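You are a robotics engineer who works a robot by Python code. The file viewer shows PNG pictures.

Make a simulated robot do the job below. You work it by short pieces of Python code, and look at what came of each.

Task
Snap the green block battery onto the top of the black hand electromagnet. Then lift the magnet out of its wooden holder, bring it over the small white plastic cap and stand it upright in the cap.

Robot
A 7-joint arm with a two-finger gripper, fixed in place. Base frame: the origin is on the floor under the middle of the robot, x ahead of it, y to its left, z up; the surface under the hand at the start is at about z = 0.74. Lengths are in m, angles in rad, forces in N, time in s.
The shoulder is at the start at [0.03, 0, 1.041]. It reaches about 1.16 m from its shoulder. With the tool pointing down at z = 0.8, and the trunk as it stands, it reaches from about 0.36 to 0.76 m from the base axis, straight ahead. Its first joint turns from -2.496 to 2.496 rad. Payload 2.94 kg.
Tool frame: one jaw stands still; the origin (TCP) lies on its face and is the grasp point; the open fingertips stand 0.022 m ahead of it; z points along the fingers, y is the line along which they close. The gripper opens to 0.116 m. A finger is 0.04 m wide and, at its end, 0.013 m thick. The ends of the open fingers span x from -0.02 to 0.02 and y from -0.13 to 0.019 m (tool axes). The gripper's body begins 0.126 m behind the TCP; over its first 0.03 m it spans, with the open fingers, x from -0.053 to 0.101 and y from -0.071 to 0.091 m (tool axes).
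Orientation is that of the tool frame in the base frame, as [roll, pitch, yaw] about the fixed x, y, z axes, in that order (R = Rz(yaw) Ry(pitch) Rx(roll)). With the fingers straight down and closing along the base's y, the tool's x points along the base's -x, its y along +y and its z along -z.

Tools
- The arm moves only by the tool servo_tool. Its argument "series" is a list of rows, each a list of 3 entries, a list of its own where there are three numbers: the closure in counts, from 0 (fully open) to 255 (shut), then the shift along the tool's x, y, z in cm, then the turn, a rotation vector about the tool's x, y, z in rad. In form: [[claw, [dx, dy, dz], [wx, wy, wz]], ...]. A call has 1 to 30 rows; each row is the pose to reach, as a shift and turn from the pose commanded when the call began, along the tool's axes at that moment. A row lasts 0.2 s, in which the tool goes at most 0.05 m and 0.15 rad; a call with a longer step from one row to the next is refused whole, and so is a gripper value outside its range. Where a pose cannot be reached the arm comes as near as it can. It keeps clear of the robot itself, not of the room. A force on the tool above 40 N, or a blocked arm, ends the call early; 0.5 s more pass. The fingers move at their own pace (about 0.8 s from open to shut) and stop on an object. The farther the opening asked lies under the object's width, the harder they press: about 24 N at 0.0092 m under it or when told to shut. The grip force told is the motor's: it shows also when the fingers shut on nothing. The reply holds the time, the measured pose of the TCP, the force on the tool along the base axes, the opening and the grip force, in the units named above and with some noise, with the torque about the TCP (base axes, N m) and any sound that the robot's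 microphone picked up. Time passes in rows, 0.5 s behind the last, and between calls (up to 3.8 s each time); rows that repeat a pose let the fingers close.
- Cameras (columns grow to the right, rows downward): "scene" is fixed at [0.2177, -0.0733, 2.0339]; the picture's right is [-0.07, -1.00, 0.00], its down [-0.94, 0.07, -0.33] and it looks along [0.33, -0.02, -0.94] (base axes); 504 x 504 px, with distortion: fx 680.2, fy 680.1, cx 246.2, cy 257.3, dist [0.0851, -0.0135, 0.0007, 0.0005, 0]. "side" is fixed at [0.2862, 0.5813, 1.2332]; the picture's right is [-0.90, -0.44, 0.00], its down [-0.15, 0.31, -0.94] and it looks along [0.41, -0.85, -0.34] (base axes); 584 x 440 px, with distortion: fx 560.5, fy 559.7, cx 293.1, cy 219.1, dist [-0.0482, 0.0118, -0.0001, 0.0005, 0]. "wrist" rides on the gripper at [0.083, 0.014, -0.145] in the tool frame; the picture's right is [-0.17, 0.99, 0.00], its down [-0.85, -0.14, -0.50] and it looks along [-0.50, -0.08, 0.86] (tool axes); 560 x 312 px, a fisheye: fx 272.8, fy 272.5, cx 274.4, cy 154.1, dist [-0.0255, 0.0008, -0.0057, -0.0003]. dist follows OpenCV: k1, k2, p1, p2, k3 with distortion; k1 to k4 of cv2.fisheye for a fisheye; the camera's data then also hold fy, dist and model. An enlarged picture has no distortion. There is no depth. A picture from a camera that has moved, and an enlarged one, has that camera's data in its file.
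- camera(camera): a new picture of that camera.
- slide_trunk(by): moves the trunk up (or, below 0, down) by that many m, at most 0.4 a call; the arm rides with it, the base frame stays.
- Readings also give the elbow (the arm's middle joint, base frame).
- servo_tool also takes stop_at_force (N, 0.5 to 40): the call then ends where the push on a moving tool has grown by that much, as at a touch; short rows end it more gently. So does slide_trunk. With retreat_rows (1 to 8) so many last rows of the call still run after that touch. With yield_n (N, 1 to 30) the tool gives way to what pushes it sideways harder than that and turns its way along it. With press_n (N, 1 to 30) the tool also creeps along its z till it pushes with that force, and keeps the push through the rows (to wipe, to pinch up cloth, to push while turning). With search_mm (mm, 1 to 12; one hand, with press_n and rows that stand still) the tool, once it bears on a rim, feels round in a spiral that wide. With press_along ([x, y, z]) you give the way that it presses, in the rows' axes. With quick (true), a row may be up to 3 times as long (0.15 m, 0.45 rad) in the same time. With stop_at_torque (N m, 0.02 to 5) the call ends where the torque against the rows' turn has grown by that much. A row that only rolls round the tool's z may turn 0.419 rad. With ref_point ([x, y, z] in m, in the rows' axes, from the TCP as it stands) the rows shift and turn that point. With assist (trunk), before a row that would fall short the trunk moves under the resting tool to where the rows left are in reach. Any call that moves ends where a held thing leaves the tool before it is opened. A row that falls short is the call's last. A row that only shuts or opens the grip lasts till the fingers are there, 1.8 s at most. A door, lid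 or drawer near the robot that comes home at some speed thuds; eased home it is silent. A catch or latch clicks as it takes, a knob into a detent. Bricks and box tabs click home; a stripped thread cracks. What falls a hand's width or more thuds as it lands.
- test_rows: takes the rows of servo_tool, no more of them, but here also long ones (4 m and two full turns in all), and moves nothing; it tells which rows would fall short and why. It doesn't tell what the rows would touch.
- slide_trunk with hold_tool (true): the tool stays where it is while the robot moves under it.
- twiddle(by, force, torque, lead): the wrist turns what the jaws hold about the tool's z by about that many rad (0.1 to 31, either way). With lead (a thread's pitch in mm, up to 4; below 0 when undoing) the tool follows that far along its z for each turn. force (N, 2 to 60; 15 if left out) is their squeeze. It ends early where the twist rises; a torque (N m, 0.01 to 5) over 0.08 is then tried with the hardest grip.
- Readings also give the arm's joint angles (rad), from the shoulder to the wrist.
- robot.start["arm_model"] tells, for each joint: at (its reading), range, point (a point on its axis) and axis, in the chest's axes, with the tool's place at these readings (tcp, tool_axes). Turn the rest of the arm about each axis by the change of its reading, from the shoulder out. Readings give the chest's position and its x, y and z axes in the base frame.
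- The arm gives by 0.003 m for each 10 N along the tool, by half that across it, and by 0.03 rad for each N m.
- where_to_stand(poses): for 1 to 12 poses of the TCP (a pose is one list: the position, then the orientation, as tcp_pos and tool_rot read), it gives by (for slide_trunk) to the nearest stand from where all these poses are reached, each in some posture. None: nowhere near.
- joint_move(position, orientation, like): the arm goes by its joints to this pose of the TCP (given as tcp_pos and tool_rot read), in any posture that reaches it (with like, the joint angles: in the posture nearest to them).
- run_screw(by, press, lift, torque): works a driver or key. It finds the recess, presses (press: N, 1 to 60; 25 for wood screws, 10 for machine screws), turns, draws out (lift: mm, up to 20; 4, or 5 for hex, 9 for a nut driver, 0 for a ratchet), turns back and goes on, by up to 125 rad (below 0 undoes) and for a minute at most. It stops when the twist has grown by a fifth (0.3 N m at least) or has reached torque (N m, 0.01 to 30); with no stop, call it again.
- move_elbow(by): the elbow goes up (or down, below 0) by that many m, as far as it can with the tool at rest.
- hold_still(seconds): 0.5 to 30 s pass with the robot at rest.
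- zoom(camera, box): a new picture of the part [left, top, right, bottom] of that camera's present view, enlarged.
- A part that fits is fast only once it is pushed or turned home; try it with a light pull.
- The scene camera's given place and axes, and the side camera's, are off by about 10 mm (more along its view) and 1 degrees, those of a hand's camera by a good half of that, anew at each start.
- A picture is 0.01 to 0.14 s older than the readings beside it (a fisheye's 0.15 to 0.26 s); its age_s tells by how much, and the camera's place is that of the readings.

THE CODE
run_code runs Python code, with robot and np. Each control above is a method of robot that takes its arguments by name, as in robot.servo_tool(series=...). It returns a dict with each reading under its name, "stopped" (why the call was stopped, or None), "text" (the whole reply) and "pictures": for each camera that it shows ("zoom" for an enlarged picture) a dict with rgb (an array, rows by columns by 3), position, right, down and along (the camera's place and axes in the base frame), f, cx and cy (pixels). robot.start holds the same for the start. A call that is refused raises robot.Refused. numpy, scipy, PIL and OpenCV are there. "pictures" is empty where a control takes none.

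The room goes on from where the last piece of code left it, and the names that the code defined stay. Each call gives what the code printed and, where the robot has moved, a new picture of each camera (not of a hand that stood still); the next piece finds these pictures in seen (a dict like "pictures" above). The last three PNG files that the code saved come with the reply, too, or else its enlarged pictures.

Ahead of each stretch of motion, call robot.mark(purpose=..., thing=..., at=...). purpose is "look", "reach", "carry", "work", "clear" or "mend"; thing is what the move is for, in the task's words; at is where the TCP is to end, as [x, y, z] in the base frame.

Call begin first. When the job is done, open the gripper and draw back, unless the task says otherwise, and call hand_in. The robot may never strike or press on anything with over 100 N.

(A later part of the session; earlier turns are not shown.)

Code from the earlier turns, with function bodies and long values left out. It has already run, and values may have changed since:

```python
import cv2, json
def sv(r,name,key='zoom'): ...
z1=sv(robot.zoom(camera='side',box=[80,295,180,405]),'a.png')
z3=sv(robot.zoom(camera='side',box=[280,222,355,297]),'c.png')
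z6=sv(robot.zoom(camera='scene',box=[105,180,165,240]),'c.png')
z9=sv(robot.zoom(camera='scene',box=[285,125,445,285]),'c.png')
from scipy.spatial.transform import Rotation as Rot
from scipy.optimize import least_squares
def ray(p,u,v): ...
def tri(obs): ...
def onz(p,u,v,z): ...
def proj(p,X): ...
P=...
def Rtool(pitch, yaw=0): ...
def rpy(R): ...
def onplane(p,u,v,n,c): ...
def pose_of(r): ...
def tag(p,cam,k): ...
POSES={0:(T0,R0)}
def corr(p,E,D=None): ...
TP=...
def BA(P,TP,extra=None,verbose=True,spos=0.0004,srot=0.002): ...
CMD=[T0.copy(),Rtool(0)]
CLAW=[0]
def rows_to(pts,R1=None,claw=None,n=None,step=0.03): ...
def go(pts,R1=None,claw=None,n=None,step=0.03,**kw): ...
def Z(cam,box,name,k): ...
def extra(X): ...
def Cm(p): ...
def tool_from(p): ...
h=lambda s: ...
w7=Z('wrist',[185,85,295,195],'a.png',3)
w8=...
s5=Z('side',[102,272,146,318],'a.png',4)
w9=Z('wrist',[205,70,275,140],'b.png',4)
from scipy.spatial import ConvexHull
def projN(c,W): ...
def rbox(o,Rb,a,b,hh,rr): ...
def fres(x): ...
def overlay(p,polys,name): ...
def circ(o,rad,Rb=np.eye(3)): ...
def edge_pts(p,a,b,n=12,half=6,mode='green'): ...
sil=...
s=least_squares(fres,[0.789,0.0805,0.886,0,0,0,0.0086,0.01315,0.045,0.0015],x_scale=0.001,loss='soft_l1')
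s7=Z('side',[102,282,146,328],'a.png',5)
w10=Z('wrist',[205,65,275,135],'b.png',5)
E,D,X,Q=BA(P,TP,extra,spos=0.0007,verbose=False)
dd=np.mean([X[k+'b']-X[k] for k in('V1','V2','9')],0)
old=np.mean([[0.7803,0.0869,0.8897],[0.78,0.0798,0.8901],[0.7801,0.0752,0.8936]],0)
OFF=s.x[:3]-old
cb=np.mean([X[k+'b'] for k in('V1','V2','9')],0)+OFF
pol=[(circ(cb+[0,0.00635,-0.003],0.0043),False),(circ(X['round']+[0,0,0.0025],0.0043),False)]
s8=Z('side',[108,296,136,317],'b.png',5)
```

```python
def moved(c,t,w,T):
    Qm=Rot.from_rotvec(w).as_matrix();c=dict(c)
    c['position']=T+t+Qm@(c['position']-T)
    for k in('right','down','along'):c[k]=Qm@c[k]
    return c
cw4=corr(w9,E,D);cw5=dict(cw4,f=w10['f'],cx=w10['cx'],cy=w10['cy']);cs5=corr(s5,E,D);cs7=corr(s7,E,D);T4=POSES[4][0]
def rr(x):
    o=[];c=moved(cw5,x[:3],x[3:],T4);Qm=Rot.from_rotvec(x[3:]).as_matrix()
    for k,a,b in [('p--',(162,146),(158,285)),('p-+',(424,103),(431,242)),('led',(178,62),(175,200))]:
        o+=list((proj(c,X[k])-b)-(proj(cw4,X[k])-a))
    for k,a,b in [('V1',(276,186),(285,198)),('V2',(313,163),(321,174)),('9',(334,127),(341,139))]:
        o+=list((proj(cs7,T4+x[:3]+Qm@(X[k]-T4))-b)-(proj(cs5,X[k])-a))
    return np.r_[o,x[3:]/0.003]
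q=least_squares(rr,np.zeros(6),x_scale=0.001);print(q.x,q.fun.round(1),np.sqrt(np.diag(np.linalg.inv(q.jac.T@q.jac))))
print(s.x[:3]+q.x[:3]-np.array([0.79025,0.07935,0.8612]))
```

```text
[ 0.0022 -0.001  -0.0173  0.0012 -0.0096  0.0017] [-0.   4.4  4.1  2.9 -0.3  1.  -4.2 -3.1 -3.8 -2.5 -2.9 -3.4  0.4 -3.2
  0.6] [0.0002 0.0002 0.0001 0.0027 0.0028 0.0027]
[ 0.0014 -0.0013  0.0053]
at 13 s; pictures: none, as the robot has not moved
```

```python
s9=Z('side',[102,282,146,328],'a.png',5)
w11=Z('wrist',[205,65,275,135],'b.png',5);print(tool_from(w11)[0],w11['age_s'],w10['age_s'])
def track(pa,pb,uv,h=22,sr=30,guess=None):
    A=cv2.cvtColor(pa['rgb'],cv2.COLOR_RGB2GRAY).astype(np.float32);B=cv2.cvtColor(pb['rgb'],cv2.COLOR_RGB2GRAY).astype(np.float32)
    g=uv if guess is None else guess
    t=cv2.getRectSubPix(A,(2*h+1,2*h+1),tuple(map(float,uv)));S=cv2.getRectSubPix(B,(2*(h+sr)+1,)*2,tuple(map(float,g)))
    m=cv2.matchTemplate(S,t,cv2.TM_CCOEFF_NORMED);j,i=np.unravel_index(m.argmax(),m.shape)
    def sp(a,b,c):return 0.5*(a-c)/(a-2*b+c)
    di=sp(*m[j,i-1:i+2]) if 0<i<2*sr else 0;dj=sp(*m[j-1:j+2,i]) if 0<j<2*sr else 0
    return np.array([g[0]+i+di-sr,g[1]+j+dj-sr]),float(m.max())
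print(track(w10,w11,(175,200)),track(w10,w11,(311,141)),track(w10,w11,(371,365)),track(s7,s9,(321,174)),track(s7,s9,(404,269)))
```

```text
a.png [0.2862 0.5813 1.2332] [ 0.4096 -0.8451 -0.3435] 5315.8 {}
b.png [0.6477 0.1069 1.0042] [ 0.8138 -0.0829 -0.5752] 2010.9 {}
[0.7856 0.093  0.9066] 0.205 0.205
(array([175.0088, 200.0052]), 0.9995696544647217) (array([310.9969, 141.0003]), 0.9997212886810303) (array([370.9319, 365.0489]), 0.9997153282165527) (array([321.0022, 173.9909]), 0.9999045729637146) (array([404.019 , 268.9945]), 0.9995663166046143)
at 13 s; pictures: a.png, b.png
```

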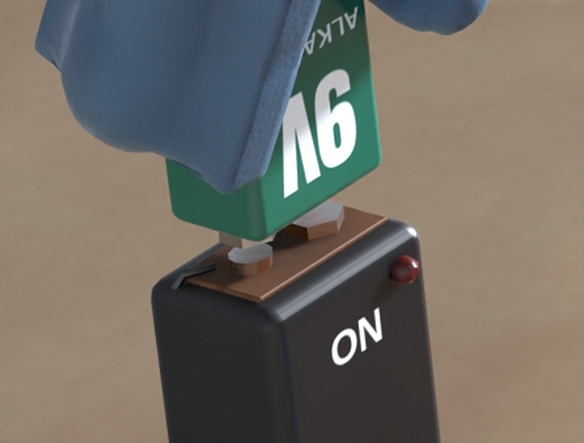

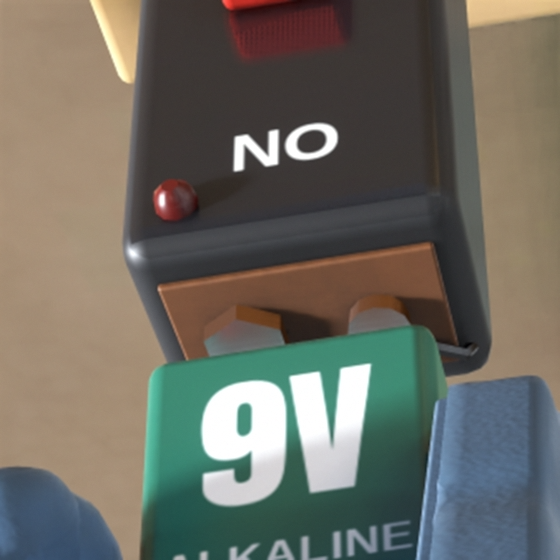

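```python
r=robot.hold_still(seconds=0.5);print(r['text'])
s9=Z('side',[102,282,146,328],'a.png',5)
w11=Z('wrist',[205,65,275,135],'b.png',5);print(tool_from(w11)[0],w11['age_s'],w10['age_s'])
print(track(w10,w11,(175,200)),track(w10,w11,(311,141)),track(w10,w11,(371,365)),track(s7,s9,(321,174)),track(s7,s9,(404,269)))
```

```text
time: 13.1
tcp_pos: [0.7844, 0.0935, 0.9077]
tool_rot: [-3.141, 0.433, -3.14]
ft_force: [0.7, 0.1, -1.0]
mean force: [-0.34, 0.18, -0.38]
ft_torque: [0.02, 0.02, -0.01]
width: 0.0249
grasp_force: 23.7
joint angles: [0.054, 0.367, -0.166, 0.255, 0.061, 0.192, 0.23]
elbow: [0.4738, 0.0694, 1.3204]
trunk travel left (down, up): [-0.22, 0.27]
chest position: [0.0027, 0.0009, 1.125]
chest axes: [[1.0, 0.0, -0.0024], [0.0, 1.0, -0.0003], [0.0024, 0.0003, 1.0]]
a.png [0.2862 0.5813 1.2332] [ 0.4096 -0.8451 -0.3435] 5315.8 {}
b.png [0.6476 0.107  1.0045] [ 0.8137 -0.083  -0.5753] 2010.9 {}
[0.7855 0.093  0.9068] 0.215 0.205
(array([174.3347, 208.4111]), 0.9929283857345581) (array([311.0909, 149.2133]), 0.9968349933624268) (array([370.9907, 364.9956]), 0.9998314380645752) (array([321.6398, 171.8575]), 0.99331134557724) (array([404.1439, 269.067 ]), 0.9976709485054016)
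at 13 s; pictures: scene, wrist, side, a.png, b.png
```

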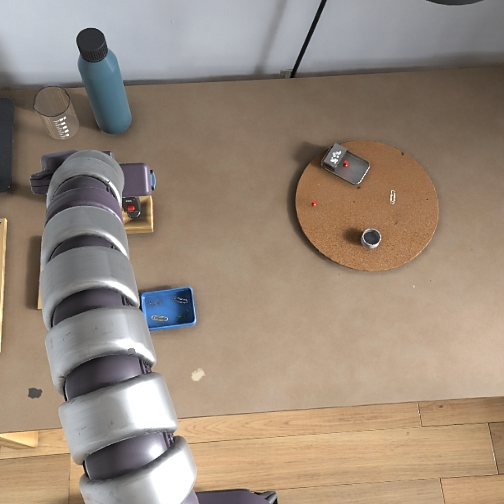

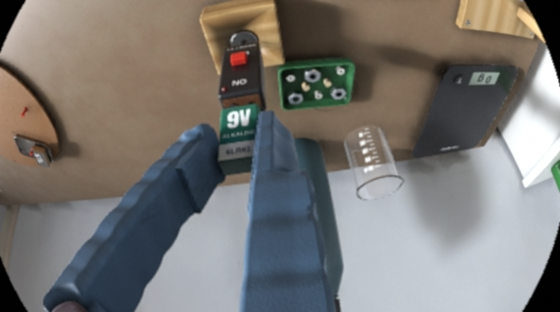

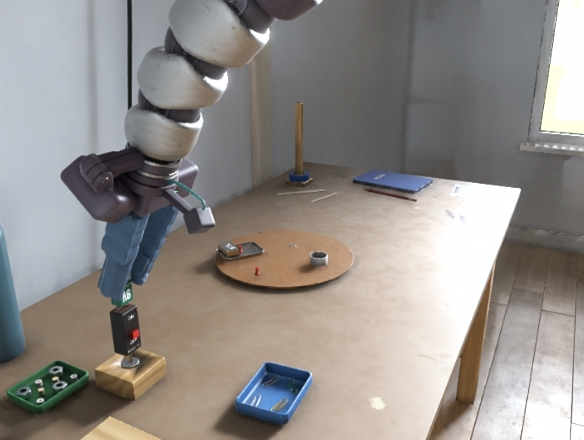

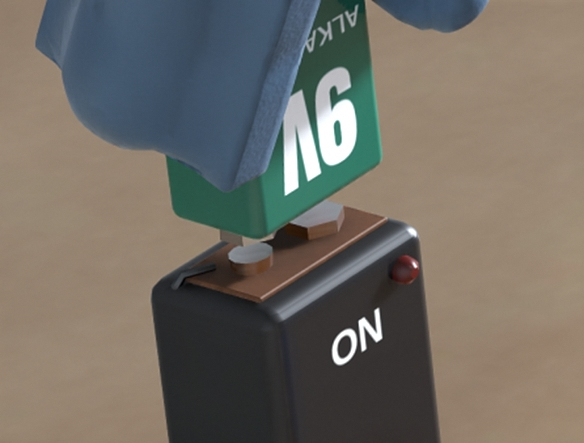

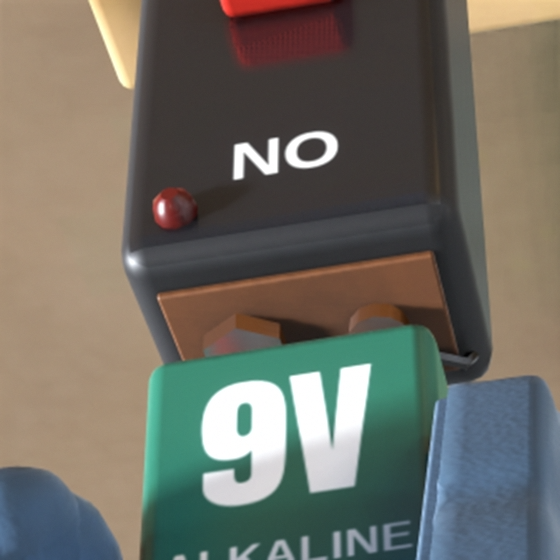

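```python
for k in P:
    new=[]
    for p,u,v in P[k]:
        if p is w10: (u,v),_=track(w10,w11,(u,v),h=12,sr=14);p=w11
        elif p is s7: (u,v),_=track(s7,s9,(u,v),h=12,sr=8);p=s9
        new.append((p,u,v))
    P[k]=new
E,D,X,Q=BA(P,TP,extra,spos=0.0012,verbose=False)
for k in ['V1b','V2b','9b','p--','p-+','led']:
    print(k,X[k],[np.round(proj(corr(p,E,D),X[k])-[u,v],1) for p,u,v in P[k]])
w7d=dict(w7);w7d.update({k:w11[k] for k in('position','right','down','along')});w7d['k']=5
sil=[(s9,edge_pts(s9,(166,165),(171,205),5)+edge_pts(s9,(185,222),(212,230),4,half=4)+edge_pts(s9,(335,198),(370,175),7)+edge_pts(s9,(381,150),(366,15),9)),
     (w11,edge_pts(w11,(148,390),(141,550),10)+edge_pts(w11,(170,362),(400,326),10,half=4)),
     (w7d,sil[2][1])]
s=least_squares(fres,[0.79,0.079,0.866,0,0,0,0.0086,0.01315,0.045,0.0015],x_scale=0.001,loss='soft_l1')
print(s.x,np.degrees(s.x[3:6]),s.fun.round(1))
print(s.x[:3]-(X['round']+X['hex'])/2,(X['round']+X['hex'])/2)
```

```text
V1b [0.7817 0.0867 0.8722] [array([-0.4, -1. ]), array([-0.6, -0.5])]
V2b [0.7812 0.0797 0.8726] [array([-0., -0.]), array([-0., -0.])]
9b [0.7817 0.075  0.876 ] [array([-1.2, -2.9]), array([-1.8, -1.5])]
p-- [0.7824 0.0668 0.8585] [array([0.2, 0.5]), array([-0.1,  0.4]), array([1. , 0.9]), array([-0. ,  1.1]), array([0.1, 2.5])]
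p-+ [0.7826 0.0925 0.8583] [array([0.4, 1.2]), array([0.9, 0.5]), array([0.7, 0.6]), array([0.4, 0.3]), array([1.2, 1.2])]
led [0.7775 0.0696 0.8528] [array([1.2, 1.6]), array([ 0. , -1.3]), array([0.8, 1.1]), array([-0.1, -0.2]), array([0.6, 0.5]), array([-0.1,  0.5]), array([1.3, 1. ]), array([-0.6,  0.3])]
[ 0.7909  0.0787  0.8665 -0.0197 -0.0258 -0.0034  0.0086  0.0129  0.0441
  0.002 ] [-1.129  -1.476  -0.1921] [ 0.1 -0.  -0.  -0.2 -0.2  0.3  0.2 -0.1 -0.1 -0.4 -0.4 -0.3 -0.3 -0.2
 -0.3 -0.3 -0.2 -0.3 -0.3 -0.6 -0.5  0.2  0.3  0.3  0.2 -0.1 -0.2  0.
 -0.   0.1  0.2  0.2 -0.1  0.   0.3 -0.   0.7  0.7  0.2 -1.2  0.5  0.2
 -0.2 -0.6 -0.5  0.6  0.8 -1.5 -0.2  0.4  0.8 -2.7  0.1  0.1 -0.1 -0.5
 -0.4 -0.2 -0.   0.1  0.3  0.6  0.6  0.6  0.  -0.5  0.6  0.4  0.2 -0.1
  3.6 -0.  -0.5 -0.5  1. ]
[ 0.0007 -0.0009  0.006 ] [0.7902 0.0796 0.8605]
at 13 s; pictures: none, as the robot has not moved
```

```python
def rel(offs,claw=None,**kw):
    T,R=CMD
    cl=claw if isinstance(claw,list) else [CLAW[0] if claw is None else claw]*len(offs)
    rows=[[int(c),[float(a) for a in R.T@np.array(o,float)/10],[0,0,0]] for o,c in zip(offs,cl)]
    r=robot.servo_tool(series=rows,**kw);print(r['text']);CLAW[0]=cl[-1]
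    if r['stopped']: CMD[0]=pose_of(r)[0]
    else: CMD[0]=T+np.array(offs[-1])/1000
    return r
print(CMD[0])
robot.mark(purpose='work',thing='green block battery',at=[0.784,0.094,0.902])
offs=[[-0.6,0.8,-1],[-0.7,0.8,-2],[-0.7,0.8,-3]]+[[-0.7+0.14*i,0.8,-3-i] for i in range(1,9)]
r=rel(offs,stop_at_force=20)
s10=Z('side',[102,282,146,328],'a.png',6)
w12=Z('wrist',[205,65,275,135],'b.png',6)
```

```text
[0.7857 0.0928 0.9055]
time: 15.6
tcp_pos: [0.7853, 0.0931, 0.9031]
tool_rot: [-3.14, 0.44, -3.138]
ft_force: [-1.6, 0.7, 17.7]
ft_torque: [-0.13, 0.07, -0.04]
width: 0.0249
grasp_force: 23.4
joint angles: [0.058, 0.37, -0.169, 0.253, 0.051, 0.19, 0.244]
elbow: [0.4739, 0.0673, 1.3151]
joints allow a turn about the tool's z of: [2.618, -3.491]
trunk travel left (down, up): [-0.22, 0.27]
chest position: [0.0016, -0.0002, 1.1254]
chest axes: [[1.0, 0.0, -0.001], [0.0, 1.0, -0.0002], [0.001, 0.0002, 1.0]]
heard: snap
a.png [0.2862 0.5813 1.2332] [ 0.4096 -0.8451 -0.3435] 5315.8 {}
b.png [0.6475 0.1071 1.0015] [ 0.8161 -0.0846 -0.5717] 2010.9 {}
at 16 s; pictures: scene, wrist, side, a.png, b.png
```

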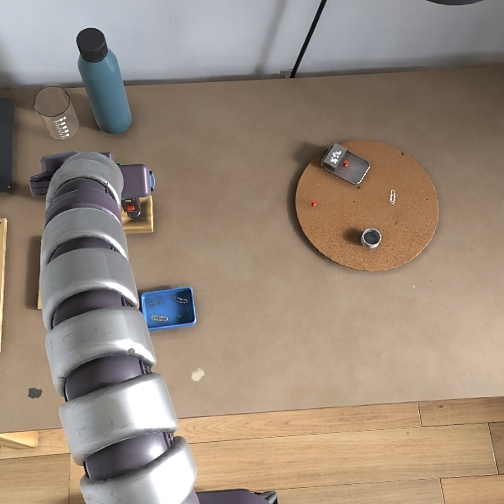

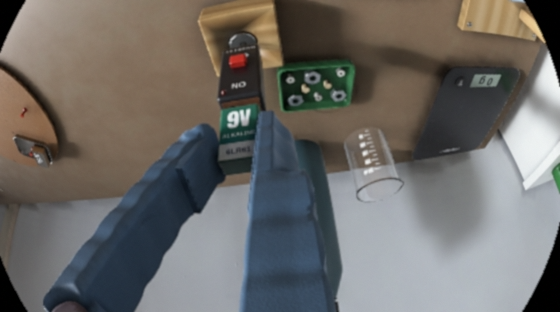

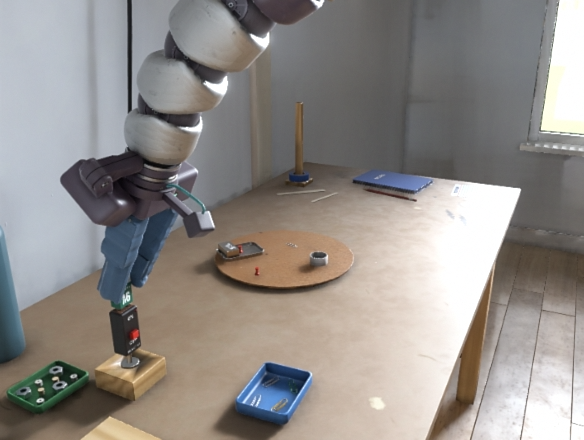

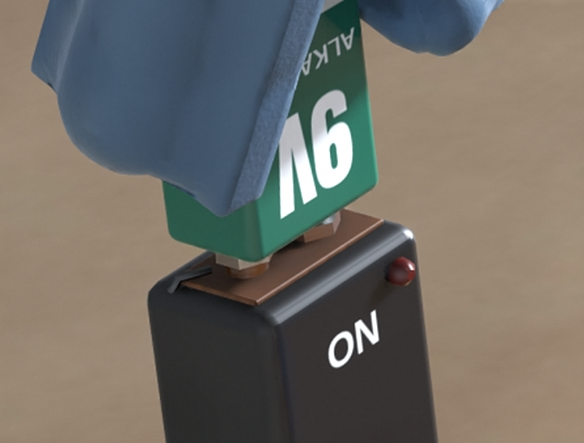

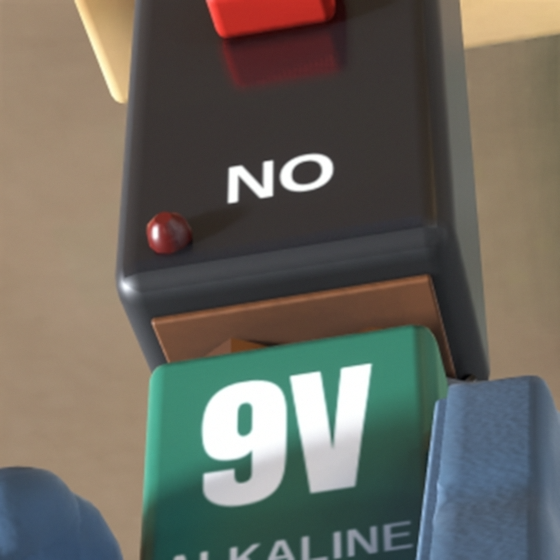

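```python
robot.mark(purpose='work',thing='green block battery',at=[0.785,0.0935,0.9065])
r=rel([[-0.3,0,3],[-0.6,0,6],[-0.8,0,8.5],[-0.8,0,10.5],[-0.8,0,10.5],[-0.8,0,10.5]])
s11=Z('side',[102,282,146,328],'a.png',7)
s12=Z('side',[80,295,180,405],'b.png',7)
print(track(s10,s11,(356,340)),track(s10,s11,(325,160)))
print(track(z1,s12,(297,88),h=14,sr=15),track(z1,s12,(305,420),h=14,sr=15))
```

```text
time: 17.2
tcp_pos: [0.7839, 0.092, 0.907]
tool_rot: [-3.141, 0.435, -3.141]
ft_force: [0.0, 0.0, -0.8]
mean force: [-0.24, -0.08, -1.12]
ft_torque: [-0.02, 0.01, -0.02]
width: 0.0249
grasp_force: 23.8
joint angles: [0.052, 0.367, -0.164, 0.257, 0.063, 0.192, 0.229]
elbow: [0.4753, 0.0687, 1.3187]
joints allow a turn about the tool's z of: [2.618, -3.491]
trunk travel left (down, up): [-0.22, 0.27]
chest position: [0.0018, 0.001, 1.126]
chest axes: [[1.0, 0.0, -0.0024], [0.0, 1.0, -0.0003], [0.0024, 0.0003, 1.0]]
a.png [0.2862 0.5813 1.2332] [ 0.4096 -0.8451 -0.3435] 5315.8 {}
b.png [0.2862 0.5813 1.2332] [ 0.4096 -0.8451 -0.3435] 2211.0 {}
(array([362.8239, 319.0318]), 0.9944250583648682) (array([331.8597, 138.3704]), 0.994563102722168)
(array([298.6373,  80.0638]), 0.9503324627876282) (array([305.1506, 420.1915]), 0.9772153496742249)
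at 17 s; pictures: scene, wrist, side, a.png, b.png
```

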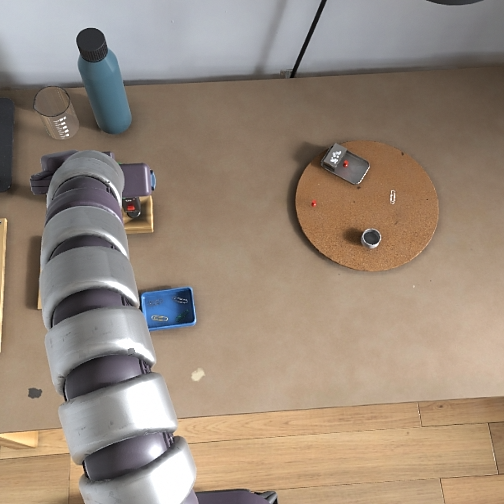

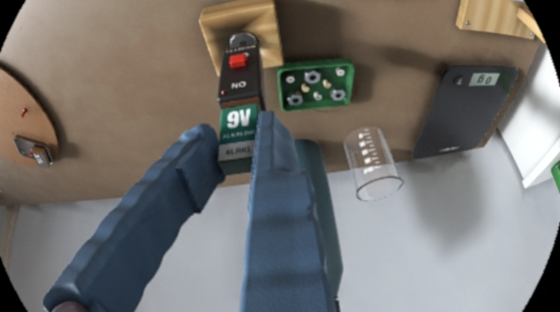

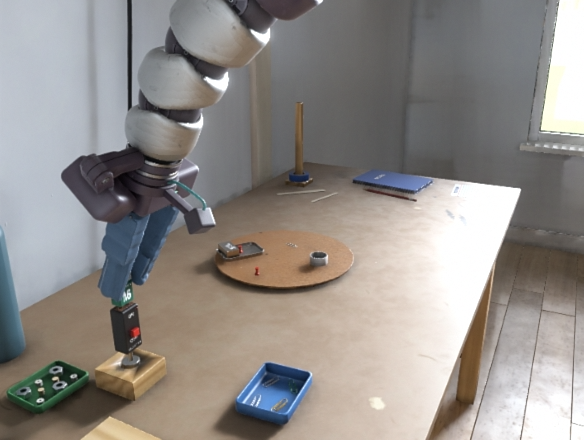

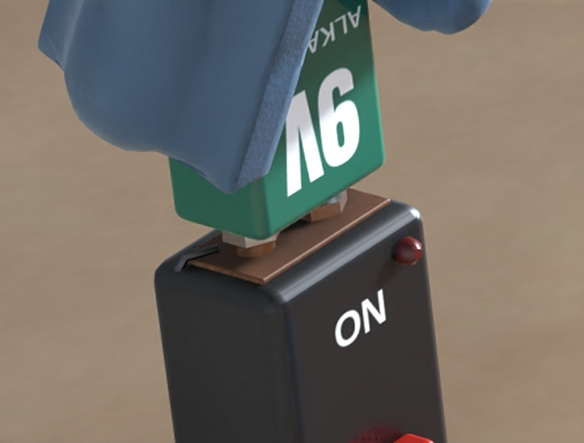

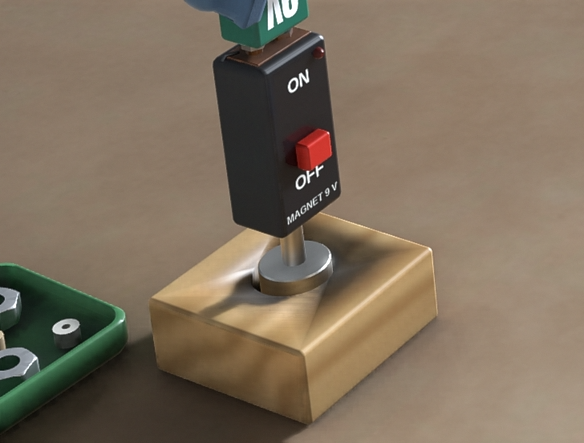

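```python
sil=[(z6,[(121,80),(121,140),(150,64),(230,61),(275,130),(290,190),(140,210),(200,271),(270,269)]),
     (z1,[(214,100),(228,210),(245,236),(268,243),(300,232),(330,211),(326,80),(337,180)]),
     (w8,[(188,30),(174,210),(190,290),(250,333),(350,318),(383,250),(365,70),(230,6)])]
def fres2(x):
    o=fres(x)[:-4];return np.r_[o,(x[6:10]-[0.012,0.015,0.06,0.003])/0.003]
sm=least_squares(fres2,[0.79,0.079,0.798,0,0,0,0.012,0.015,0.06,0.003],x_scale=0.001,loss='soft_l1')
print(sm.x,np.degrees(sm.x[3:6]))
print(CMD[0])
robot.mark(purpose='clear',thing='green block battery',at=[0.785,0.100,0.904])
r=rel([[0.3,0.2,-1.6],[0.5,0.4,-3.3],[0.5,0.4,-3.6],[0.5,0.4,-3.6],[0.5,3,-3.6],[0.5,7,-4]],claw=[255,255,255,180,160,150])
s13=Z('side',[80,270,180,405],'b.png',8)
w13=Z('wrist',[185,30,315,180],'a.png',8)
```

```text
[ 0.7895  0.0803  0.793   0.009   0.0108 -0.0022  0.011   0.0154  0.0636
  0.    ] [ 0.5156  0.6197 -0.1279]
[0.7853 0.0936 0.905 ]
time: 19.1
tcp_pos: [0.785, 0.0988, 0.9031]
tool_rot: [-3.139, 0.442, -3.142]
ft_force: [0.2, -0.5, 0.9]
ft_torque: [0.01, -0.05, 0.01]
width: 0.0476
grasp_force: 0.1
joint angles: [0.052, 0.37, -0.175, 0.253, 0.049, 0.19, 0.258]
elbow: [0.472, 0.0717, 1.314]
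joints allow a turn about the tool's z of: [2.618, -3.491]
trunk travel left (down, up): [-0.22, 0.27]
chest position: [0.0018, 0.001, 1.126]
chest axes: [[1.0, 0.0, -0.0024], [0.0, 1.0, -0.0004], [0.0024, 0.0004, 1.0]]
b.png [0.2862 0.5813 1.2332] [ 0.4096 -0.8451 -0.3435] 1806.1 {}
a.png [0.6472 0.1138 1.0011] [ 0.817  -0.0837 -0.5706] 911.2 {}
at 19 s; pictures: scene, wrist, side, b.png, a.png
```

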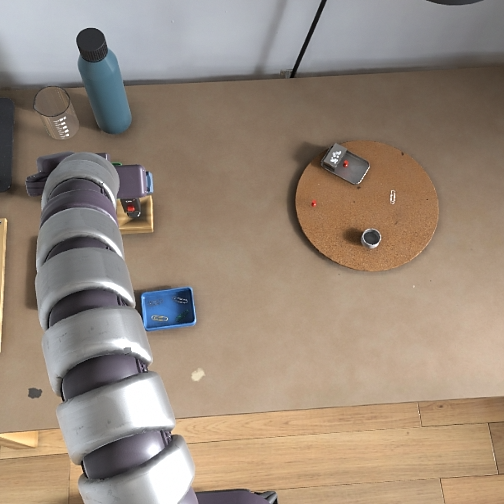

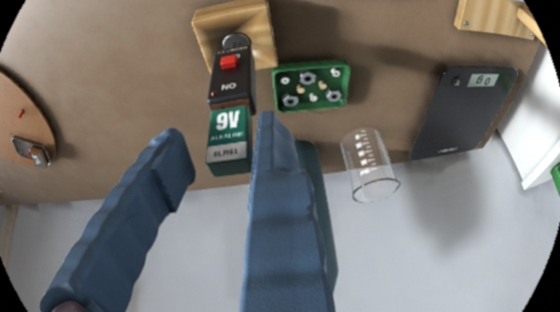

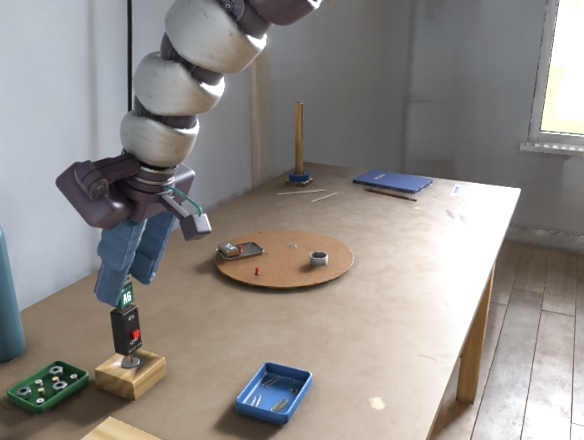

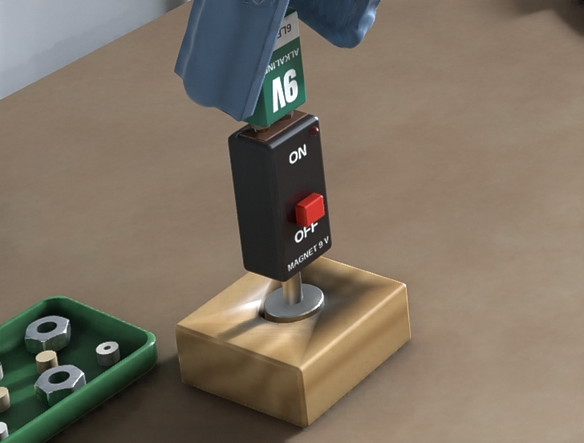

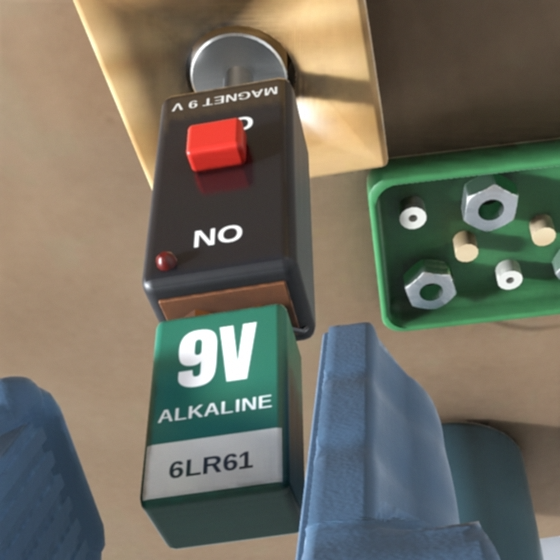

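```python
robot.mark(purpose='reach',thing='black hand electromagnet',at=[0.786,0.096,0.845])
offs=[[0,0.3,-5],[0,0.6,-17],[0,0.6,-33],[0,0.3,-47],[0,-0.6,-55],[0,-2.2,-57],[0,-3.6,-57],[0,-3.8,-57],[0,-3.8,-57],[0,-3.8,-57]]
r=rel(offs,claw=[150,150,150,150,154,162,172,182,196,255])
s14=Z('side',[80,270,180,405],'b.png',9)
w14=Z('wrist',[170,50,320,250],'a.png',9)
```

```text
time: 21.9
tcp_pos: [0.784, 0.0964, 0.8452]
tool_rot: [-3.141, 0.432, -3.14]
ft_force: [0.4, 0.0, -0.1]
mean force: [0.12, -0.24, -0.19]
ft_torque: [0.02, 0.01, 0.02]
width: 0.0313
grasp_force: 23.9
joint angles: [0.073, 0.407, -0.185, 0.246, -0.002, 0.166, 0.304]
elbow: [0.4873, 0.0695, 1.2711]
joints allow a turn about the tool's z of: [3.142, -3.491]
trunk travel left (down, up): [-0.22, 0.27]
chest position: [0.0019, 0.001, 1.126]
chest axes: [[1.0, 0.0, -0.0025], [0.0, 1.0, -0.0003], [0.0025, 0.0003, 1.0]]
b.png [0.2862 0.5813 1.2332] [ 0.4096 -0.8451 -0.3435] 1806.1 {}
a.png [0.6477 0.1102 0.9417] [ 0.8129 -0.0832 -0.5765] 684.1 {}
at 22 s; pictures: scene, wrist, side, b.png, a.png
```

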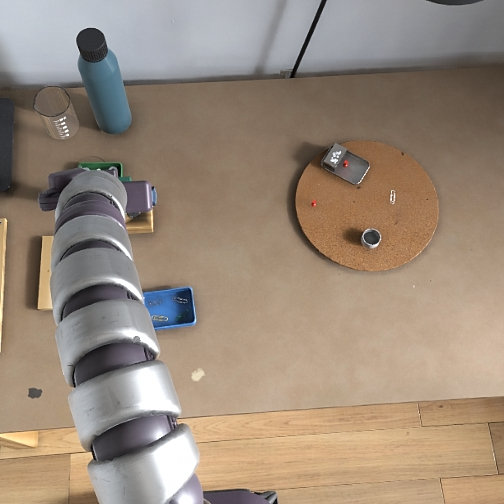

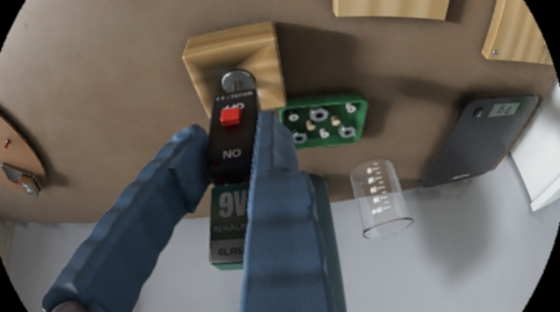

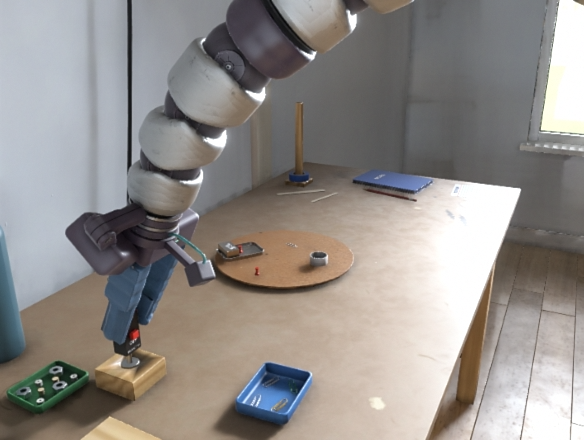

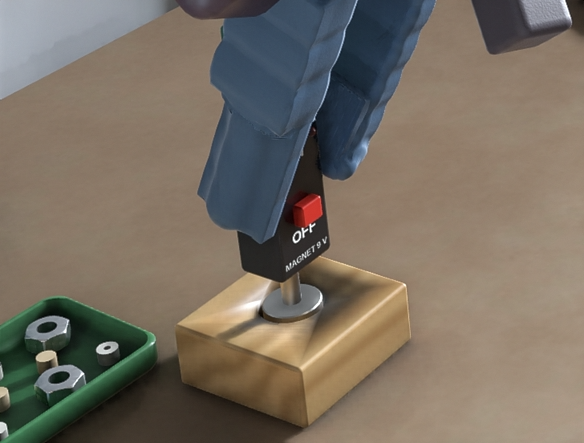

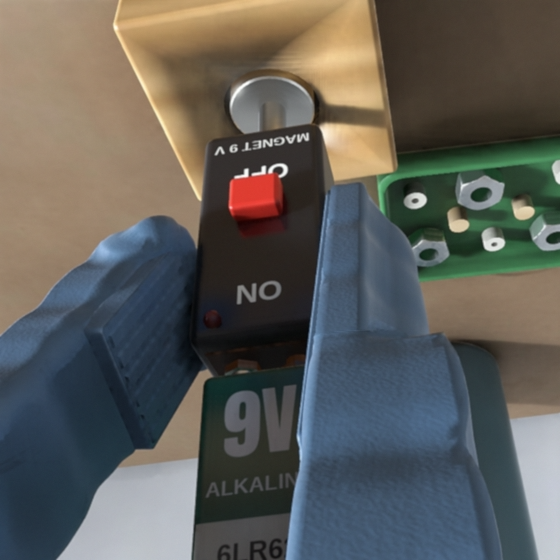

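```python
from math import comb
def path_rows(dense,n,claw):
    T,R=CMD;B=np.array(dense);L=np.r_[0,np.cumsum(np.linalg.norm(np.diff(B,axis=0),axis=1))]
    rows=[]
    for i in range(1,n+1):
        s_=i/n;s_=3*s_*s_-2*s_**3
        p=np.array([np.interp(s_*L[-1],L,B[:,j]) for j in range(3)])
        rows.append([claw,[float(a) for a in R.T@(p-T)*100],[0,0,0]])
    return rows
def bez(pts):
    pts=np.array(pts);m=len(pts)-1;tt=np.linspace(0,1,300)
    return sum(comb(m,i)*((1-tt)**(m-i)*tt**i)[:,None]*pts[i] for i in range(m+1))
T=CMD[0].copy();print(T)
hover=np.array([0.7015,-0.374,0.890])
dense=np.vstack([[T],bez([T+[0,0,0.04],T+[0,0,0.11],hover+[0,0,0.065],hover])])
rows=path_rows(dense,24,255);rows.append(rows[-1])
t=robot.test_rows(series=rows);print(t['text'])
if 'every row is in reach' in t['text']:
    robot.mark(purpose='carry',thing='black hand electromagnet',at=[0.7015,-0.374,0.845])
    r=robot.servo_tool(series=rows);print(r['text'])
    CMD[0]=hover if not r['stopped'] else pose_of(r)[0]
    s15=Z('side',[290,210,350,272],'a.png',10)
    w15=Z('wrist',[195,20,285,110],'b.png',10);POSES[10]=tool_from(w15);print(POSES[10][0],rpy(POSES[10][1]))
    c15=Z('scene',[345,205,405,265],'c.png',10)
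```

```text
[0.7858 0.0968 0.844 ]
every row is in reach
time: 27.0
tcp_pos: [0.7015, -0.3739, 0.9034]
tool_rot: [3.138, 0.447, 3.138]
ft_force: [-1.0, 4.3, 26.3]
ft_torque: [0.2, -0.18, 0.03]
width: 0.0252
grasp_force: 24.3
joint angles: [0.262, 0.408, 0.267, 0.178, 0.192, 0.283, -0.899]
elbow: [0.4131, -0.2578, 1.2895]
joints allow a turn about the tool's z of: [3.84, -2.094]
trunk travel left (down, up): [-0.22, 0.27]
chest position: [0.0004, 0.0003, 1.1258]
chest axes: [[1.0, 0.0002, -0.0003], [-0.0002, 1.0, -0.0002], [0.0003, 0.0002, 1.0]]
a.png [0.2862 0.5813 1.2332] [ 0.4096 -0.8451 -0.3435] 3992.1 {}
b.png [ 0.5628 -0.3606  0.999 ] [ 0.8201 -0.0815 -0.5663] 1411.9 {}
[ 0.7018 -0.3743  0.9029] [np.float64(3.137462260422149), np.float64(0.4450865294650108), np.float64(3.1370274211670104)]
c.png [ 0.2177 -0.0733  2.0339] [ 0.3325 -0.023  -0.9428] 5724.4 {}
at 27 s; pictures: scene, wrist, side, a.png, b.png, c.png
```

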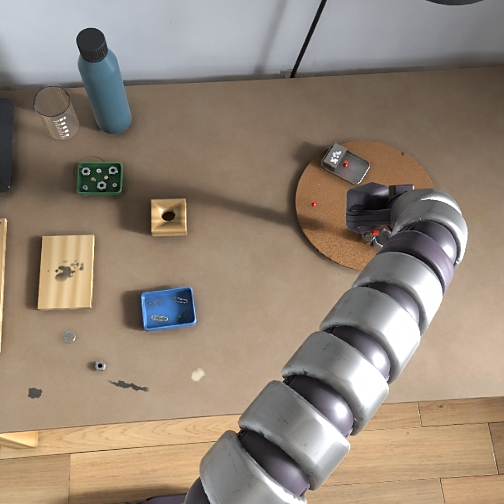

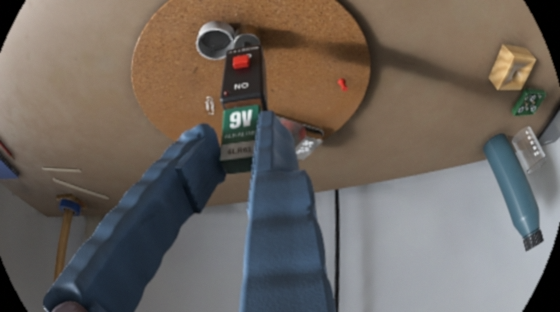

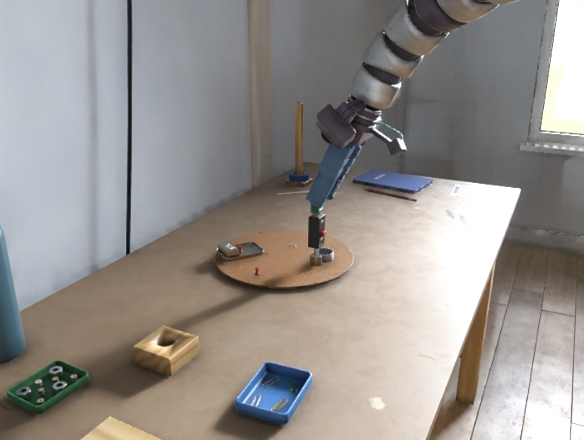

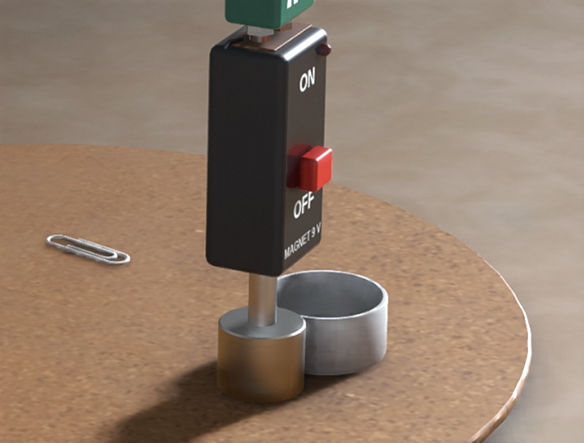

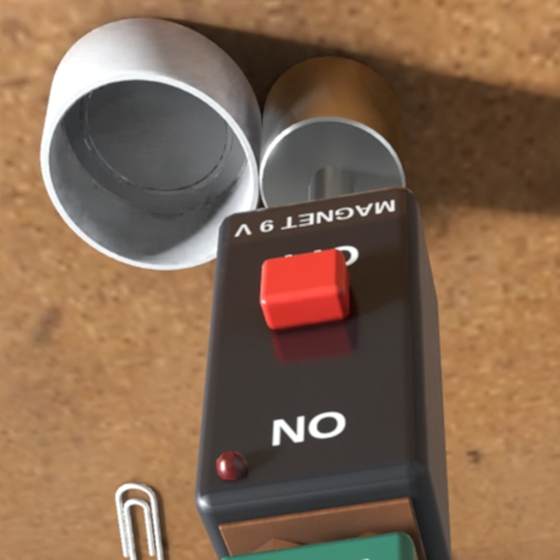

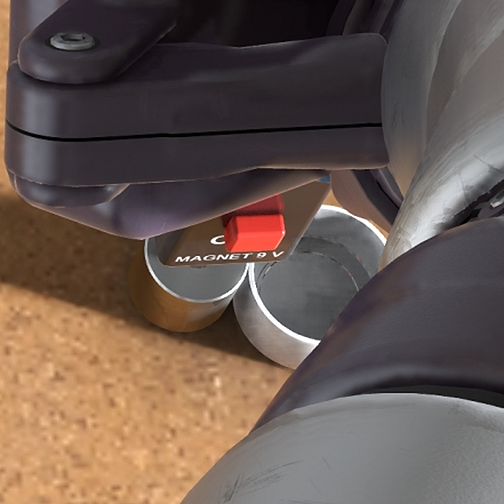

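```python
robot.mark(purpose='mend',thing='black hand electromagnet',at=[0.7012,-0.3735,0.907])
r=rel([[0,0,4],[-0.3,0,9],[-0.5,0.3,13],[-0.5,1,16],[-0.5,1,16],[-0.5,1,16]])
s16=Z('side',[290,200,350,272],'a.png',11)
w16=Z('wrist',[185,15,295,185],'b.png',11);POSES[11]=tool_from(w16);print(POSES[11][0],rpy(POSES[11][1]))
w17=Z('wrist',[190,10,270,80],'c.png',11)
```

```text
time: 29.3
tcp_pos: [0.7004, -0.3744, 0.9091]
tool_rot: [3.139, 0.435, 3.139]
ft_force: [-0.4, -0.5, -2.1]
mean force: [0.08, 0.05, -1.11]
ft_torque: [0.01, 0.0, -0.01]
width: 0.0252
grasp_force: 23.7
joint angles: [0.264, 0.401, 0.264, 0.183, 0.162, 0.284, -0.874]
elbow: [0.413, -0.2571, 1.2974]
joints allow a turn about the tool's z of: [3.84, -2.094]
trunk travel left (down, up): [-0.22, 0.27]
chest position: [0.003, -0.0024, 1.1256]
chest axes: [[1.0, 0.0, -0.0022], [0.0, 1.0, 0.0015], [0.0022, -0.0015, 1.0]]
a.png [0.2862 0.5813 1.2332] [ 0.4096 -0.8451 -0.3435] 3438.2 {}
b.png [ 0.5624 -0.3589  1.0072] [ 0.8132 -0.0836 -0.576 ] 788.9 {}
[ 0.7002 -0.3729  0.9094] [np.float64(3.1409824713618995), np.float64(0.4329110856769143), np.float64(3.138198690424064)]
c.png [ 0.5624 -0.3589  1.0072] [ 0.8132 -0.0836 -0.576 ] 1632.6 {}
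at 29 s; pictures: scene, wrist, side, a.png, b.png, c.png
```

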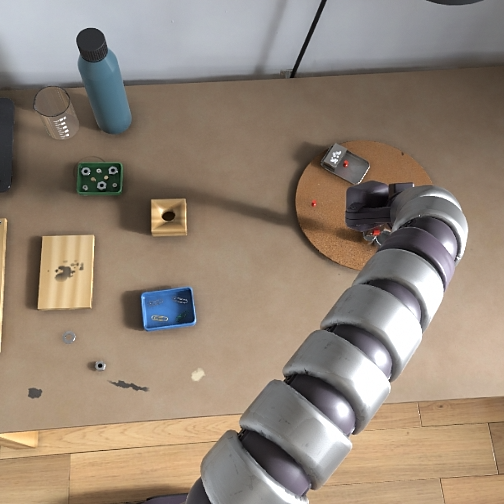

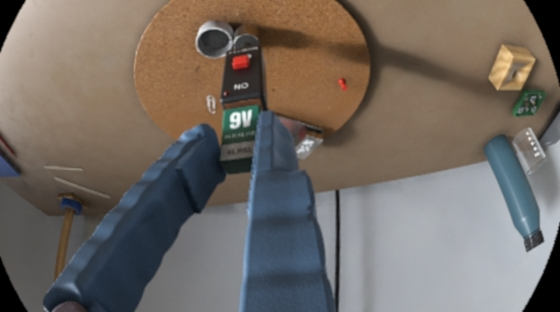

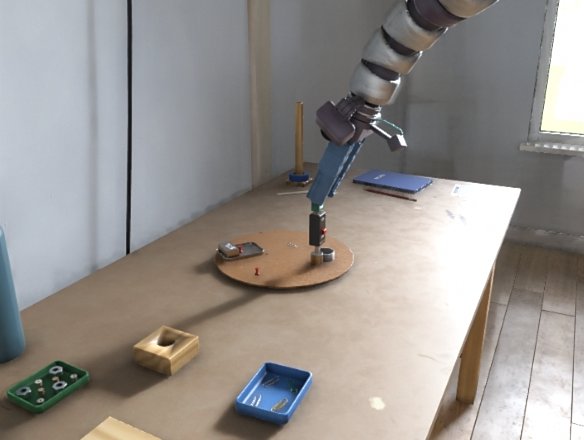

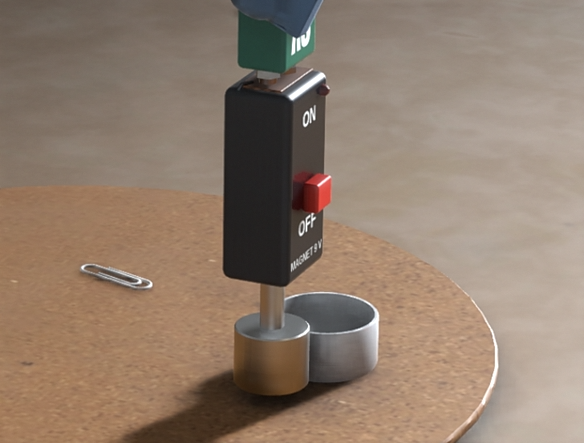

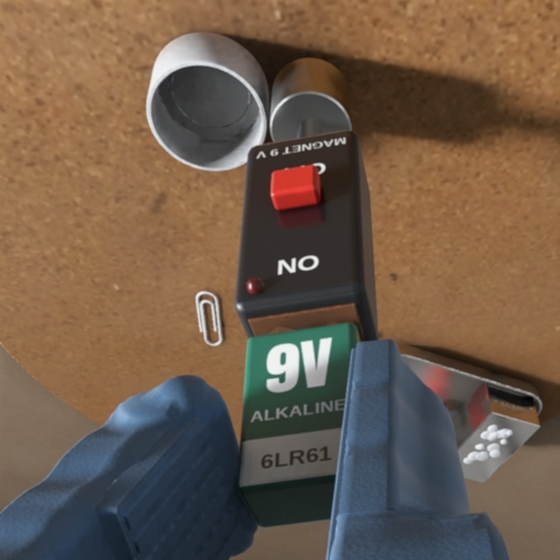

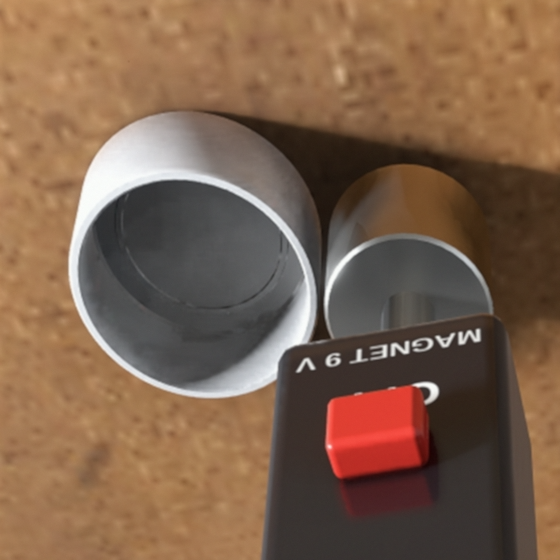

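```python
s17=Z('side',[306,242,338,268],'a.png',11)
c17=Z('scene',[355,220,397,256],'b.png',11)
c18=Z('scene',[105,170,205,260],'c.png',11)
```

```text
a.png [0.2862 0.5813 1.2332] [ 0.4096 -0.8451 -0.3435] 8690.1 {}
b.png [ 0.2177 -0.0733  2.0339] [ 0.3325 -0.023  -0.9428] 8233.8 {}
c.png [ 0.2177 -0.0733  2.0339] [ 0.3325 -0.023  -0.9428] 3443.1 {}
at 29 s; pictures: a.png, b.png, c.png
```

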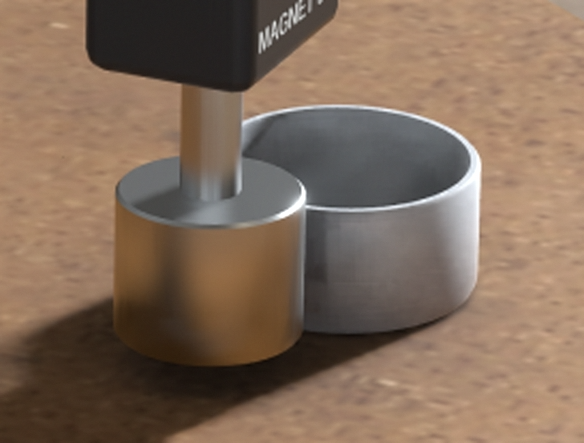

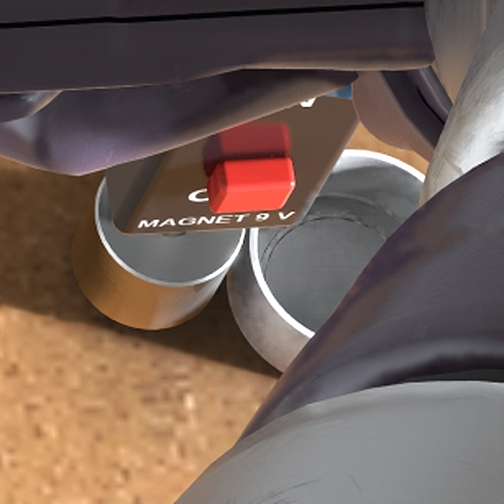

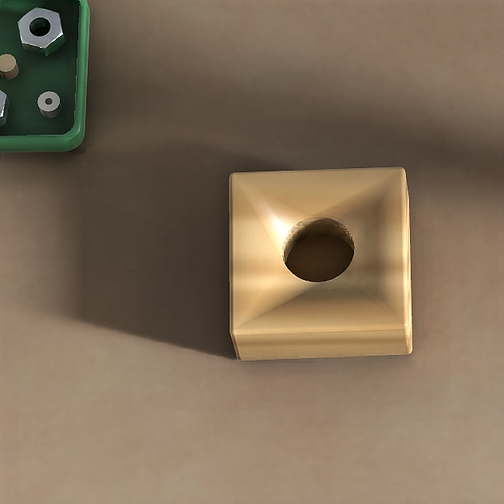

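```python
def fitcirc(obs,x0,shift=None):
    def f(x):
        o=[]
        for p,pp in obs:
            c=corr(p,E,D);H=ConvexHull(projN(c,circ(x[:3],x[3])));sc=np.linalg.norm(x[:3]-c['position'])/c['f']*1000
            o+=[np.max(H.equations[:,:2]@np.array(q)+H.equations[:,2])*sc for q in pp]
        return np.array(o)
    q=least_squares(f,x0,x_scale=0.001);return q.x,q.fun.round(1)
def center_px(p,pp,x0):
    # centre of a level circle, as a pixel of that picture
    c=corr(p,E,D);W=np.array([onz(c,u,v,x0[2]) for u,v in pp])
    q=least_squares(lambda x:np.hypot(W[:,0]-x[0],W[:,1]-x[1])-x[2],[W[:,0].mean(),W[:,1].mean(),x0[3]])
    print('  ',p['cam'],q.x,np.abs(q.fun).max().round(4));return (p,*proj(c,[q.x[0],q.x[1],x0[2]]))
rim=[(w17,[(69,268),(90,211),(130,178),(170,171),(230,183),(290,229),(317,295),(270,382),(212,398),(150,384),(90,334)]),
     (s17,[(250,119),(300,107),(350,104),(420,114),(465,135),(482,162),(450,195),(400,208),(350,212),(310,209)]),
     (c17,[(245,240),(255,283),(280,317),(308,337),(350,149),(390,155),(422,175)])]
ft=[(w17,[(325,300),(340,264),(370,242),(405,234),(450,246),(480,275),(493,312),(331,336)]),
    (s17,[(116,192),(135,168),(170,157),(260,160),(295,176),(307,196),(280,219),(215,229),(150,220)]),
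    (c17,[(95,210),(101,180),(107,249),(135,276),(172,286),(210,277),(236,252)])]
P['cap2']=[center_px(p,pp,[0.7,-0.42,0.767,0.018]) for p,pp in rim]
P['foot2']=[center_px(p,pp,[0.706,-0.39,0.774,0.0125]) for p,pp in ft]
P['led2']=[(w16,254,286),(s16,324,90)]
P['clip']=[(w16,209,319),(s16,116,277),(z9,340,227),(z3,138,136)]
P['V_2']=[(w17,304,359),(c17,286,221),(s16,320,249)]
E,D,X,Q=BA(P,TP,extra,spos=0.0012,verbose=False)
for k in ['cap','cap2','foot2','led2','clip','V_2','led','round','hex']:
    print(k,X[k],[np.round(proj(corr(p,E,D),X[k])-[u,v],1) for p,u,v in P[k]])
print(X['cap2']-X['foot2'],X['led2']-(X['led']-(X['round']+X['hex'])/2)-X['foot2'],D[11])
for p,pp in rim:center_px(p,pp,[*X['cap2'],0.018])
for p,pp in ft:center_px(p,pp,[*X['foot2'],0.018])
c=corr(s17,E,D)
for zz in np.arange(0.744,0.756,0.002):print(round(zz,3),projN(c,circ([*X['cap2'][:2],zz],0.0175))[:,1].max(),projN(c,circ([*X['foot2'][:2],zz],0.0125))[:,1].max())
```

```text
wrist [ 0.7019 -0.4157  0.018 ] 0.0002
   side [ 0.7022 -0.4169  0.0182] 0.0002
   scene [ 0.7025 -0.4165  0.0181] 0.0002
   wrist [ 0.7074 -0.3842  0.0124] 0.0001
   side [ 0.7075 -0.3837  0.0124] 0.0002
   scene [ 0.7077 -0.3848  0.0124] 0.0001
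cap [ 0.7064 -0.3912  0.7666] [array([0.7, 0.4]), array([0.9, 0.7]), array([0.9, 0.7])]
cap2 [ 0.702  -0.4159  0.7672] [array([0.4, 0.8]), array([-1.1, -0.1]), array([0.7, 2. ])]
foot2 [ 0.7079 -0.3845  0.7734] [array([0.4, 0. ]), array([0.2, 0.2]), array([ 0.4, -0.1])]
led2 [ 0.6959 -0.3964  0.8546] [array([0.1, 0.4]), array([0.3, 0.3])]
clip [ 0.7983 -0.4502  0.7495] [array([-0.3, -0.1]), array([0.3, 0. ]), array([-0.8, -0.8]), array([0.1, 0.1])]
V_2 [ 0.6962 -0.3967  0.7988] [array([-0.8, -1.1]), array([-1. , -1.7]), array([ 0.6, -0.3])]
led [0.7773 0.0697 0.8529] [array([1.1, 1.6]), array([ 0. , -1.3]), array([0.8, 1.1]), array([-0.1, -0.2]), array([0.6, 0.5]), array([-0. ,  0.5]), array([1.3, 1. ]), array([-0.6,  0.3])]
round [0.79   0.0861 0.8606] [array([0.5, 1.3]), array([ 0.7, -0.3]), array([ 0.2, -0.2]), array([1.3, 0.2]), array([ 0.2, -1.2])]
hex [0.79   0.0732 0.8606] [array([0.7, 0.8]), array([0.6, 0.6]), array([0.9, 0.3]), array([0.2, 1.2]), array([ 0.1, -0.3])]
[-0.0059 -0.0314 -0.0062] [ 0.0007 -0.0019  0.0889] [ 0.     -0.0003  0.0001 -0.0001 -0.     -0.    ]
   wrist [ 0.7019 -0.416   0.018 ] 0.0002
   side [ 0.7019 -0.416   0.0181] 0.0002
   scene [ 0.7024 -0.4159  0.018 ] 0.0002
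   wrist [ 0.7079 -0.3846  0.0124] 0.0001
   side [ 0.708  -0.3846  0.0124] 0.0002
   scene [ 0.7079 -0.3845  0.0124] 0.0001
0.744 369.4701530337752 435.4416489484797
0.746 355.8021006036978 421.5816637156005
0.748 342.1177880035425 407.70491015891196
0.75 328.4171862002238 393.8113578295861
0.752 314.7002660914952 379.9009762050284
0.754 300.96699850574373 365.97373468865646
0.756 287.2173542017832 352.0296026096736
at 29 s; pictures: none, as the robot has not moved
```

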